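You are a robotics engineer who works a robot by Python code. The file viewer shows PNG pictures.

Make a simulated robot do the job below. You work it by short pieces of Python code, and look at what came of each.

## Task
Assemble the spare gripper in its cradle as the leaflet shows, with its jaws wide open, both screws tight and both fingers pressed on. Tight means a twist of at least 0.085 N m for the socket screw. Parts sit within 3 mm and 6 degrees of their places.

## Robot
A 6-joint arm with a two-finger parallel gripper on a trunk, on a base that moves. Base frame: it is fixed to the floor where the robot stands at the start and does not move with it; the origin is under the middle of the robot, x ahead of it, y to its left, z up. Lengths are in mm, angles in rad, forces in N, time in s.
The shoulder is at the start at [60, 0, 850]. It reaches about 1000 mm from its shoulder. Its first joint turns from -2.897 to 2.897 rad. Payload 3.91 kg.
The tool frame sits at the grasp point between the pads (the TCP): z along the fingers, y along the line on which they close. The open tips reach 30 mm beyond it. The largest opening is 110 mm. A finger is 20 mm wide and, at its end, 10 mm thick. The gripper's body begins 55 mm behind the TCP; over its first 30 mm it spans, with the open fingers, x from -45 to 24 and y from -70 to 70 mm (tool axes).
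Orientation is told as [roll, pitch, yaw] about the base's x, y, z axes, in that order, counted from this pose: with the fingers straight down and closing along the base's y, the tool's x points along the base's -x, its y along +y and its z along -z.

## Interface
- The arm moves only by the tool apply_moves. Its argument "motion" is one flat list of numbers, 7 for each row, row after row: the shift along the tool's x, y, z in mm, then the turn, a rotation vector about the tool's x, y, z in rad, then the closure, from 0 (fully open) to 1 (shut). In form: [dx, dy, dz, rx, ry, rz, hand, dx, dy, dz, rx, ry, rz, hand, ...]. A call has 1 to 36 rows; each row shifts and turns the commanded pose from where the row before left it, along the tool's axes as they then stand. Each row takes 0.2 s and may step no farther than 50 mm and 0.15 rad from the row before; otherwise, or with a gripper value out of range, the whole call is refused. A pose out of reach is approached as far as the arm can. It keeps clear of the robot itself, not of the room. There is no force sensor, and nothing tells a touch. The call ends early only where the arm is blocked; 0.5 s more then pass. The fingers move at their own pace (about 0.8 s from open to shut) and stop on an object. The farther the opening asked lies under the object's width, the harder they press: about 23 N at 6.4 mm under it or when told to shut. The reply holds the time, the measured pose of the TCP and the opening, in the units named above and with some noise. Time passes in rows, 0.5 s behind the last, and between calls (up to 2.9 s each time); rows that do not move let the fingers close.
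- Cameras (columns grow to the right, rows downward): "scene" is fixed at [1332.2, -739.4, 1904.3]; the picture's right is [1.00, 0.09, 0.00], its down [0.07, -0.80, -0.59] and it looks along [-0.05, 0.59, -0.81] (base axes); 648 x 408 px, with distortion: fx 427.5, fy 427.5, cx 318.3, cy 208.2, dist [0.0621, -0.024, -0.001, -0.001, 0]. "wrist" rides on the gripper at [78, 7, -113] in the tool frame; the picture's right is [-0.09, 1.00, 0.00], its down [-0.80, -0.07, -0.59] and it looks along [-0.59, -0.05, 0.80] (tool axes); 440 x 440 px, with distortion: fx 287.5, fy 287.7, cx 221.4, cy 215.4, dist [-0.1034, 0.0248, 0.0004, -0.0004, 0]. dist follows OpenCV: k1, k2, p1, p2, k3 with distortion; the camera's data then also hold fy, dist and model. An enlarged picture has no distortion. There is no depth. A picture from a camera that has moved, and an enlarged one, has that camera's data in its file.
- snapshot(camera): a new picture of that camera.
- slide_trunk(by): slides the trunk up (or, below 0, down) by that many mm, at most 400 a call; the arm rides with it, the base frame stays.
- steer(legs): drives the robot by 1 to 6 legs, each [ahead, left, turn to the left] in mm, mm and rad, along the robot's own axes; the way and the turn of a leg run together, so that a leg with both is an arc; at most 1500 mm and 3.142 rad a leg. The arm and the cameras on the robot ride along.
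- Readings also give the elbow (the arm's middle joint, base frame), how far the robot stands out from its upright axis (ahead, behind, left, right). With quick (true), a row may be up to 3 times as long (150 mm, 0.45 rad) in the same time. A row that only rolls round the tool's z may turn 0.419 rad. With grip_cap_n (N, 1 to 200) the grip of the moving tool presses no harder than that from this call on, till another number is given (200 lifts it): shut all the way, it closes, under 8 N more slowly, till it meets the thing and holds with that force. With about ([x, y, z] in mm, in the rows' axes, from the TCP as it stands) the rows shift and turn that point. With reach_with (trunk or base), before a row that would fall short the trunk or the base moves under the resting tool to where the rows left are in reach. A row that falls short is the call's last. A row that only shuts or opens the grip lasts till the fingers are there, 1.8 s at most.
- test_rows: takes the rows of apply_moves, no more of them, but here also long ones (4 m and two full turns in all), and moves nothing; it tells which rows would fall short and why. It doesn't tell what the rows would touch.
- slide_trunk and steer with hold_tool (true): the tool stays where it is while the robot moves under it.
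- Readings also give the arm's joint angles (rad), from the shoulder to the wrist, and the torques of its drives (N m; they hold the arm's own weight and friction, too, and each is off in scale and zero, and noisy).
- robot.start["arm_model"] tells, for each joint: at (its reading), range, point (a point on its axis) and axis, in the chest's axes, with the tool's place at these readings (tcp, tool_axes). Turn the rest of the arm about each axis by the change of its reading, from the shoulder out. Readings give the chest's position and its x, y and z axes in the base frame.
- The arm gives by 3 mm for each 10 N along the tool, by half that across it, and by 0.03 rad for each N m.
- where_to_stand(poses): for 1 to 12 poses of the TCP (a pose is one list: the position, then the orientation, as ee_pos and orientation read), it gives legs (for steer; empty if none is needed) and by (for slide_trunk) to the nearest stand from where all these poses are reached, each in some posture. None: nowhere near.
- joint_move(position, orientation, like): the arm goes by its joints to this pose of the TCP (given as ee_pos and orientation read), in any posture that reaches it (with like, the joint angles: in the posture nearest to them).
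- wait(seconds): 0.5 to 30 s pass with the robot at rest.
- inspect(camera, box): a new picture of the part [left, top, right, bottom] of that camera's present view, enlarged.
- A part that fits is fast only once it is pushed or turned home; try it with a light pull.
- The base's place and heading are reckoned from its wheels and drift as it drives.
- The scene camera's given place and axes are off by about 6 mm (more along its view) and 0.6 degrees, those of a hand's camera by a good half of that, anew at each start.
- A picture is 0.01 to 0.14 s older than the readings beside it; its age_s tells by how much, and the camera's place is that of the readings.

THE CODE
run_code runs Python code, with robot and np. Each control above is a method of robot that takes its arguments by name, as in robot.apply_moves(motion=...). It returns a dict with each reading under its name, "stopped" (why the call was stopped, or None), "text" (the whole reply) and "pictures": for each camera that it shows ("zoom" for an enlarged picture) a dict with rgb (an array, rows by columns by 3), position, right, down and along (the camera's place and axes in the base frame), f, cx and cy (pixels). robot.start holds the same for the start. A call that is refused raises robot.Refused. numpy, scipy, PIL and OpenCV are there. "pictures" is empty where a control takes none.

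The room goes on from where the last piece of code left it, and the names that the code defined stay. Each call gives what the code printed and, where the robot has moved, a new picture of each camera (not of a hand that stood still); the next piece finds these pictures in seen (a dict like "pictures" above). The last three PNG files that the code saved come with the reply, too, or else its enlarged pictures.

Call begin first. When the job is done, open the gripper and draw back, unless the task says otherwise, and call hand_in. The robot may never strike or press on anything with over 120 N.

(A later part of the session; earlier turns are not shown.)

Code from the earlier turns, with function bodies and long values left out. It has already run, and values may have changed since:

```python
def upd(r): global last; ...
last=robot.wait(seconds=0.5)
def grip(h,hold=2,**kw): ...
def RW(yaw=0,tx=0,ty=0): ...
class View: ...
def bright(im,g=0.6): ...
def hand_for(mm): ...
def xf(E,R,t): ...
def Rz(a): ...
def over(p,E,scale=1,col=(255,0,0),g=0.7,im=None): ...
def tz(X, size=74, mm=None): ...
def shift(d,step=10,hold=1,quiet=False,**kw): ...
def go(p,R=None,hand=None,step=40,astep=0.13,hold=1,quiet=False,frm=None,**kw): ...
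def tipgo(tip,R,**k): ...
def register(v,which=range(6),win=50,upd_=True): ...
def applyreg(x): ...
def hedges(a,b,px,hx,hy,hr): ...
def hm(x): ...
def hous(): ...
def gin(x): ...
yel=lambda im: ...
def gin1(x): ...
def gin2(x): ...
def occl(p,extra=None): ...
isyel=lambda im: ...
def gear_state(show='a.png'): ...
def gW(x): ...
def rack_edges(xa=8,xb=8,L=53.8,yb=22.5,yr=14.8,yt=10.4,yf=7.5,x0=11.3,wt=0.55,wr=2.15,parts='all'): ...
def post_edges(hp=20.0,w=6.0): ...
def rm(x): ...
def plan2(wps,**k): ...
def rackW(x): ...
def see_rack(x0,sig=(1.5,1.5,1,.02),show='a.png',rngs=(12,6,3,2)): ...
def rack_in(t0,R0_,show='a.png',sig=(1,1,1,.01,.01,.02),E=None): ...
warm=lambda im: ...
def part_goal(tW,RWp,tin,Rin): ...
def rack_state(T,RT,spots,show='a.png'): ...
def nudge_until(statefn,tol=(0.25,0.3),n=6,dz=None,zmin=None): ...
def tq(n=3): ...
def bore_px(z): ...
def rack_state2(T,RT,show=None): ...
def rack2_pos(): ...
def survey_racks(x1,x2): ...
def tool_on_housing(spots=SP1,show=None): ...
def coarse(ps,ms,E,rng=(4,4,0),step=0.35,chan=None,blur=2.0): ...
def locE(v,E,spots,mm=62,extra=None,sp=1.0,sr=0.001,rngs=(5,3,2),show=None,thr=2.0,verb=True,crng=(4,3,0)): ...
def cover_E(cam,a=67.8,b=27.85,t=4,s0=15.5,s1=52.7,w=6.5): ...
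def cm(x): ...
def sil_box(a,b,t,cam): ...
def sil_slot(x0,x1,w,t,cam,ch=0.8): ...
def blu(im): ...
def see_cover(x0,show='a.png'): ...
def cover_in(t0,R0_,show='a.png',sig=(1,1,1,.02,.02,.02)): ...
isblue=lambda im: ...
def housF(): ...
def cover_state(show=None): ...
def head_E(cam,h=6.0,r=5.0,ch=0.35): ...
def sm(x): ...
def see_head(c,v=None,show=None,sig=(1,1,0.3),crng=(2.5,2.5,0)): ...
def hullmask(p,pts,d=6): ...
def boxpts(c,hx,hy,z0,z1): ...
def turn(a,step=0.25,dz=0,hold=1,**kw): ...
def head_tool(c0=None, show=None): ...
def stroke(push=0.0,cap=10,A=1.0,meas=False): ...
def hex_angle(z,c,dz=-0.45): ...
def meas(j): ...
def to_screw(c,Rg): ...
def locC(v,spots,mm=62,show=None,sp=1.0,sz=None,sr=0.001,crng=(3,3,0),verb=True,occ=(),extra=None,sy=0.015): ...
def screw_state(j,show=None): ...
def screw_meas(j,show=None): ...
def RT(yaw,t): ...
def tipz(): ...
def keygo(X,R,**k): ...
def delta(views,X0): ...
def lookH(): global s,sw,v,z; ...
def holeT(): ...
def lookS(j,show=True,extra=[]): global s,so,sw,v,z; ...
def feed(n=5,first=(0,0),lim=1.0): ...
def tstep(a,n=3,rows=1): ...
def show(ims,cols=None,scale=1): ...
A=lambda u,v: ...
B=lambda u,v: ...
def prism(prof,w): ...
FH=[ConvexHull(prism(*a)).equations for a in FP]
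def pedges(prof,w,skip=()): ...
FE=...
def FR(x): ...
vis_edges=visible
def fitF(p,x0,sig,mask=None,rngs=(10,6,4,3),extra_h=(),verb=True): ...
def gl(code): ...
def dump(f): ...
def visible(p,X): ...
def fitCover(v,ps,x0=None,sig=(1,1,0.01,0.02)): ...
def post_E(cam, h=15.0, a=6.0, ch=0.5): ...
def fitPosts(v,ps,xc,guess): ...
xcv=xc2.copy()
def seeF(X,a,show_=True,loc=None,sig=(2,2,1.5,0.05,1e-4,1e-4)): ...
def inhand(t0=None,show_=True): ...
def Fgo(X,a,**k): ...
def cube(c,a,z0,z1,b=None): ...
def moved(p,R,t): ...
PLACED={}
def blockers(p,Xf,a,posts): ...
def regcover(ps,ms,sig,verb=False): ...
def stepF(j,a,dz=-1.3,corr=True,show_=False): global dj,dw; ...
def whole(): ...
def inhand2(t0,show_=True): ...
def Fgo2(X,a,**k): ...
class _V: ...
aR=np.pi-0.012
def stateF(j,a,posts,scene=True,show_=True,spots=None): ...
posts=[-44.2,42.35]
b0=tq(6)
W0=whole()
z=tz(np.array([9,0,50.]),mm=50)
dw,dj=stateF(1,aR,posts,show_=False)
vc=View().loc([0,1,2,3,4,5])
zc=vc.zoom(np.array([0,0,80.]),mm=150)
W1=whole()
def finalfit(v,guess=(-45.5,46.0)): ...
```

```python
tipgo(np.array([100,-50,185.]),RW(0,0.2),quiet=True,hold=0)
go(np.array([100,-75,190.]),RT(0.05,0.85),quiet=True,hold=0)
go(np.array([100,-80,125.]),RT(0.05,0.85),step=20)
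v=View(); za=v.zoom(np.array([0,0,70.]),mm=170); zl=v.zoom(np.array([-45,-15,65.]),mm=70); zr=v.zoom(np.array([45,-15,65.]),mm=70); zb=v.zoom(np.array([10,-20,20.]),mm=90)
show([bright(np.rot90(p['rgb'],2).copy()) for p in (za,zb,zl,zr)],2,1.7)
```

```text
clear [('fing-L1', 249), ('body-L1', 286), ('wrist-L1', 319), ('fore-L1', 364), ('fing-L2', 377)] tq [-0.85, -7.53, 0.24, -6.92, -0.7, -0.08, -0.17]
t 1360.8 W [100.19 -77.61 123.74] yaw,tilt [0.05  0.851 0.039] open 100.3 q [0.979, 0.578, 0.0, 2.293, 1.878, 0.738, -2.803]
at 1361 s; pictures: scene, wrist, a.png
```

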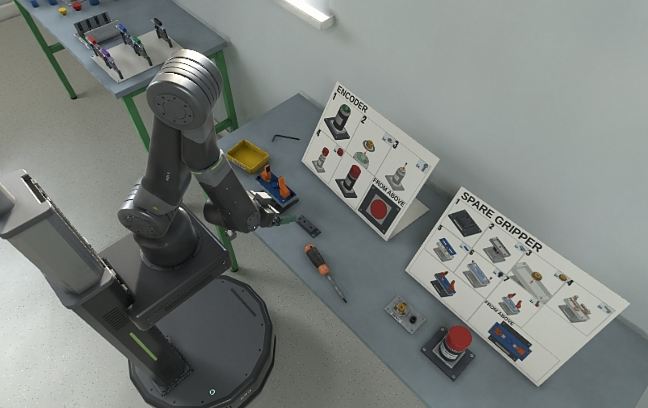

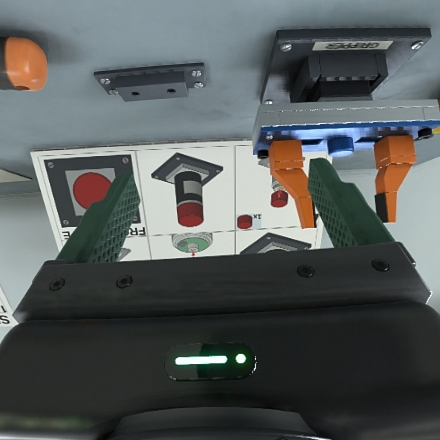

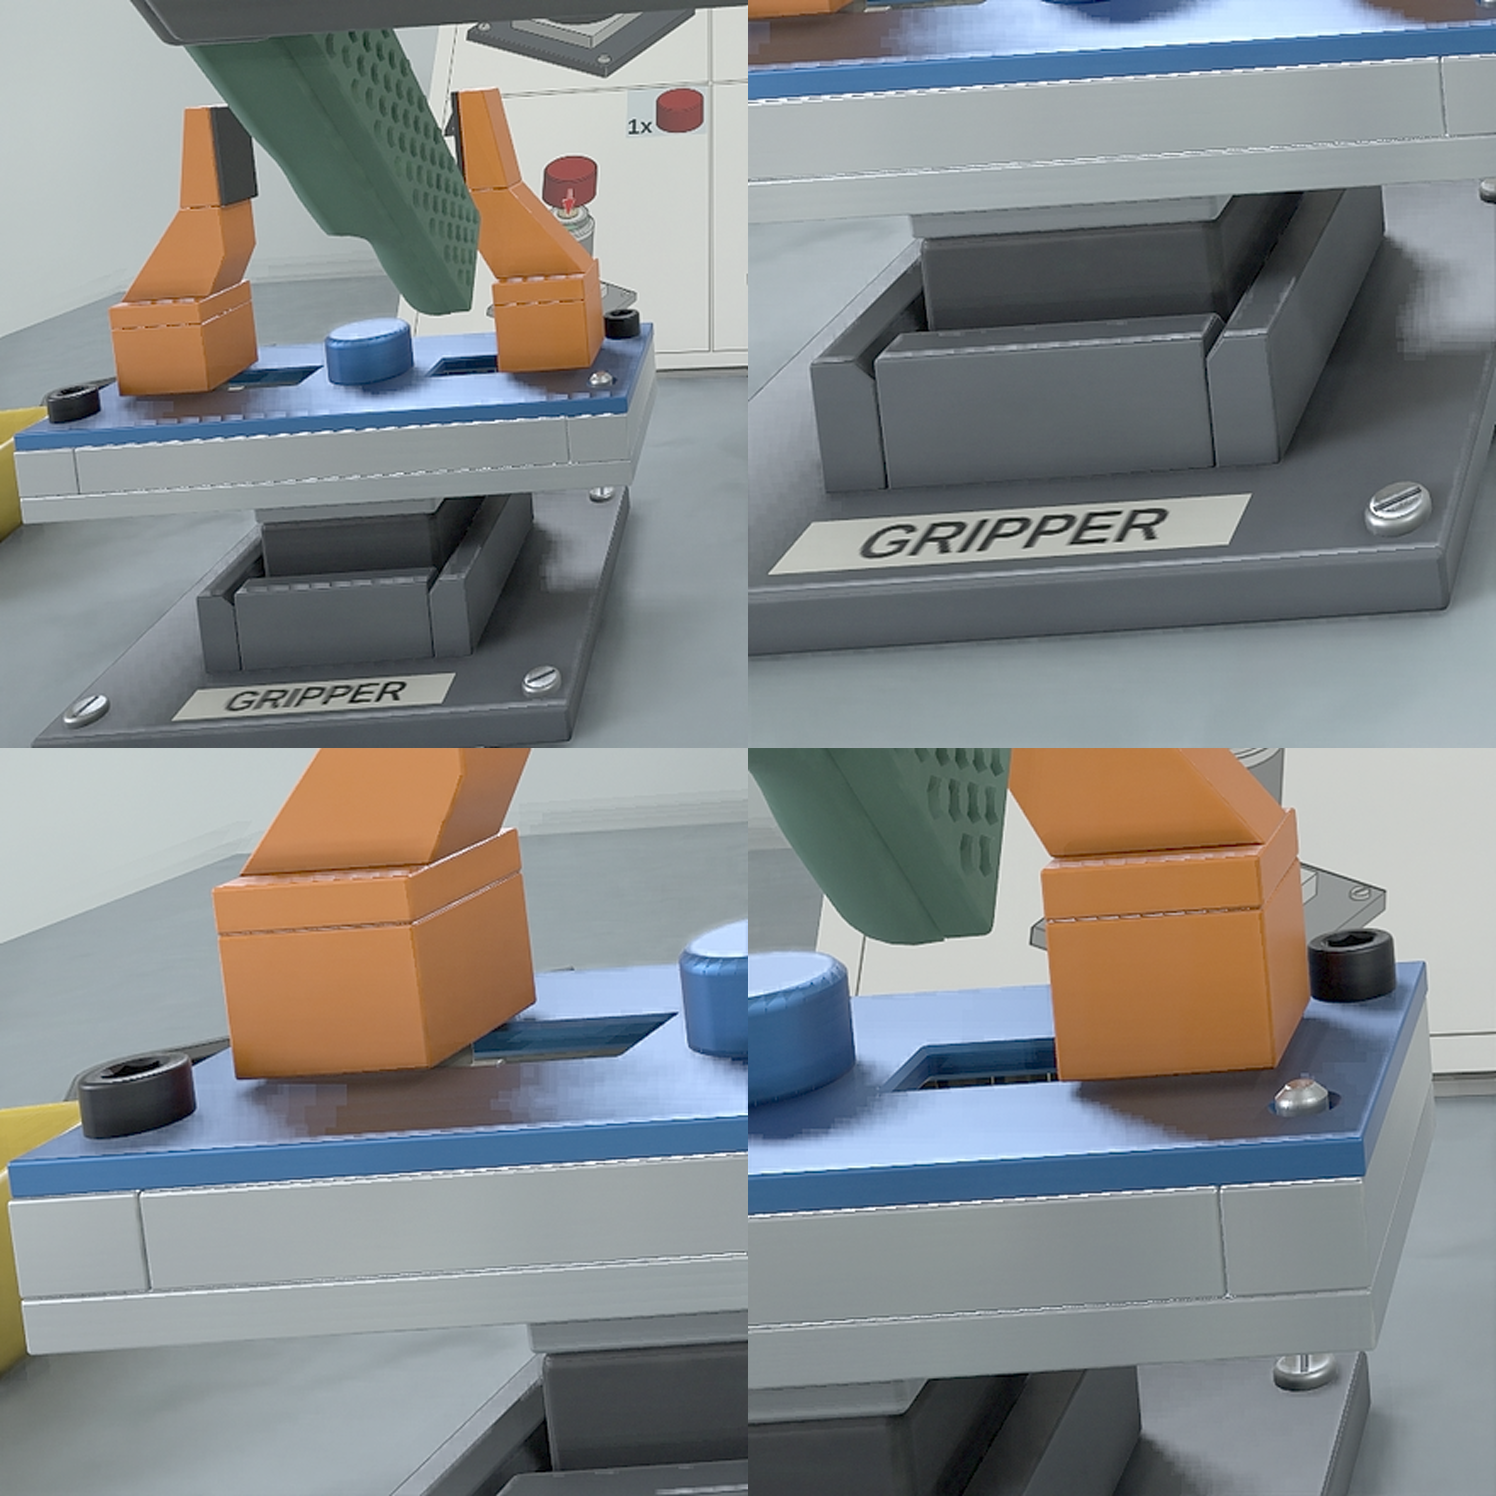

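```python
zl=v.zoom(np.array([-45,0,90.]),mm=95); zr=v.zoom(np.array([46,0,90.]),mm=95)
for j,p in enumerate((zl,zr)):
    X0=np.array([[-44.8,0.9,65.8],[47,0.5,65.8]][j]); R0=Rz(np.pi*j)
    E0=xf(FE[vis_edges(FE,R0.T@(v.o-X0),FH)],R0,X0)
    d0=np.array(coarse([p],[occl(p)],E0,rng=(3,0,3),step=0.4)).ravel()[:3]
    xx,E=fitF(p,np.r_[X0+d0,np.pi*j-0.005,0,0],[2,0.02,2,0.02,0.01,0.01],mask=occl(p),verb=False); print(j,np.round(xx,3))
shift(np.array([0,-5,90.]),step=25,quiet=True,hold=0)
go(np.array([120,-80,290.]),RW(0,0.2),hand=0.0,quiet=True)
upd(robot.wait(seconds=3)); print(last['opening'])
now=robot.snapshot(camera='scene')['pictures']['scene']['rgb']; st=robot.start['pictures']['scene']['rgb']
show([st,now],2,1.5)
```

```text
0 [-43.406   0.906  66.637  -0.01   -0.013  -0.001]
1 [47.679  0.508 66.324  3.134  0.049  0.012]
110.1
at 1367 s; pictures: scene, wrist, a.png
```

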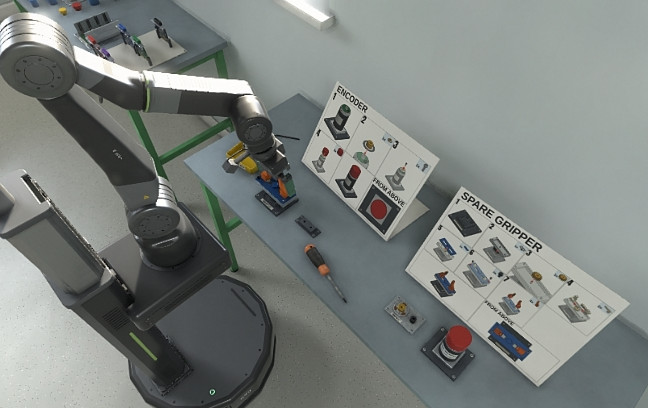

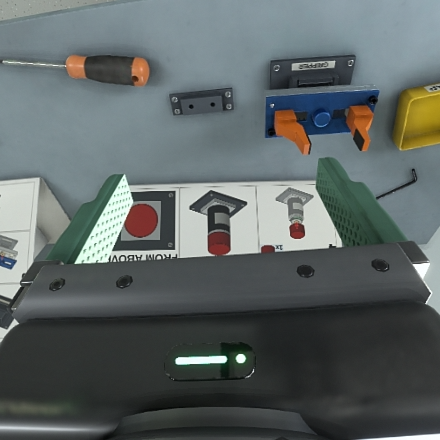

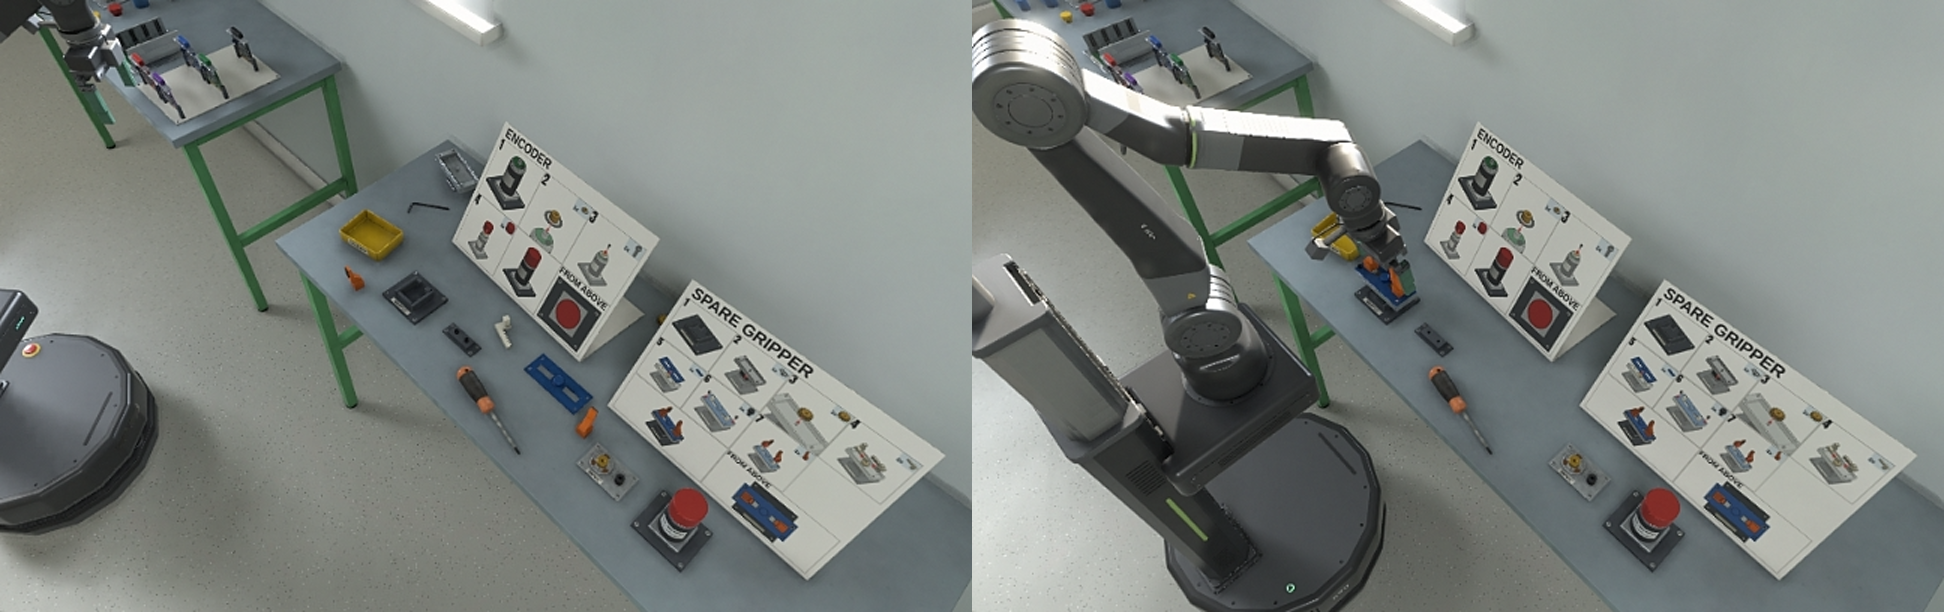

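Request:
hand_in()

```text
Handed in.
```

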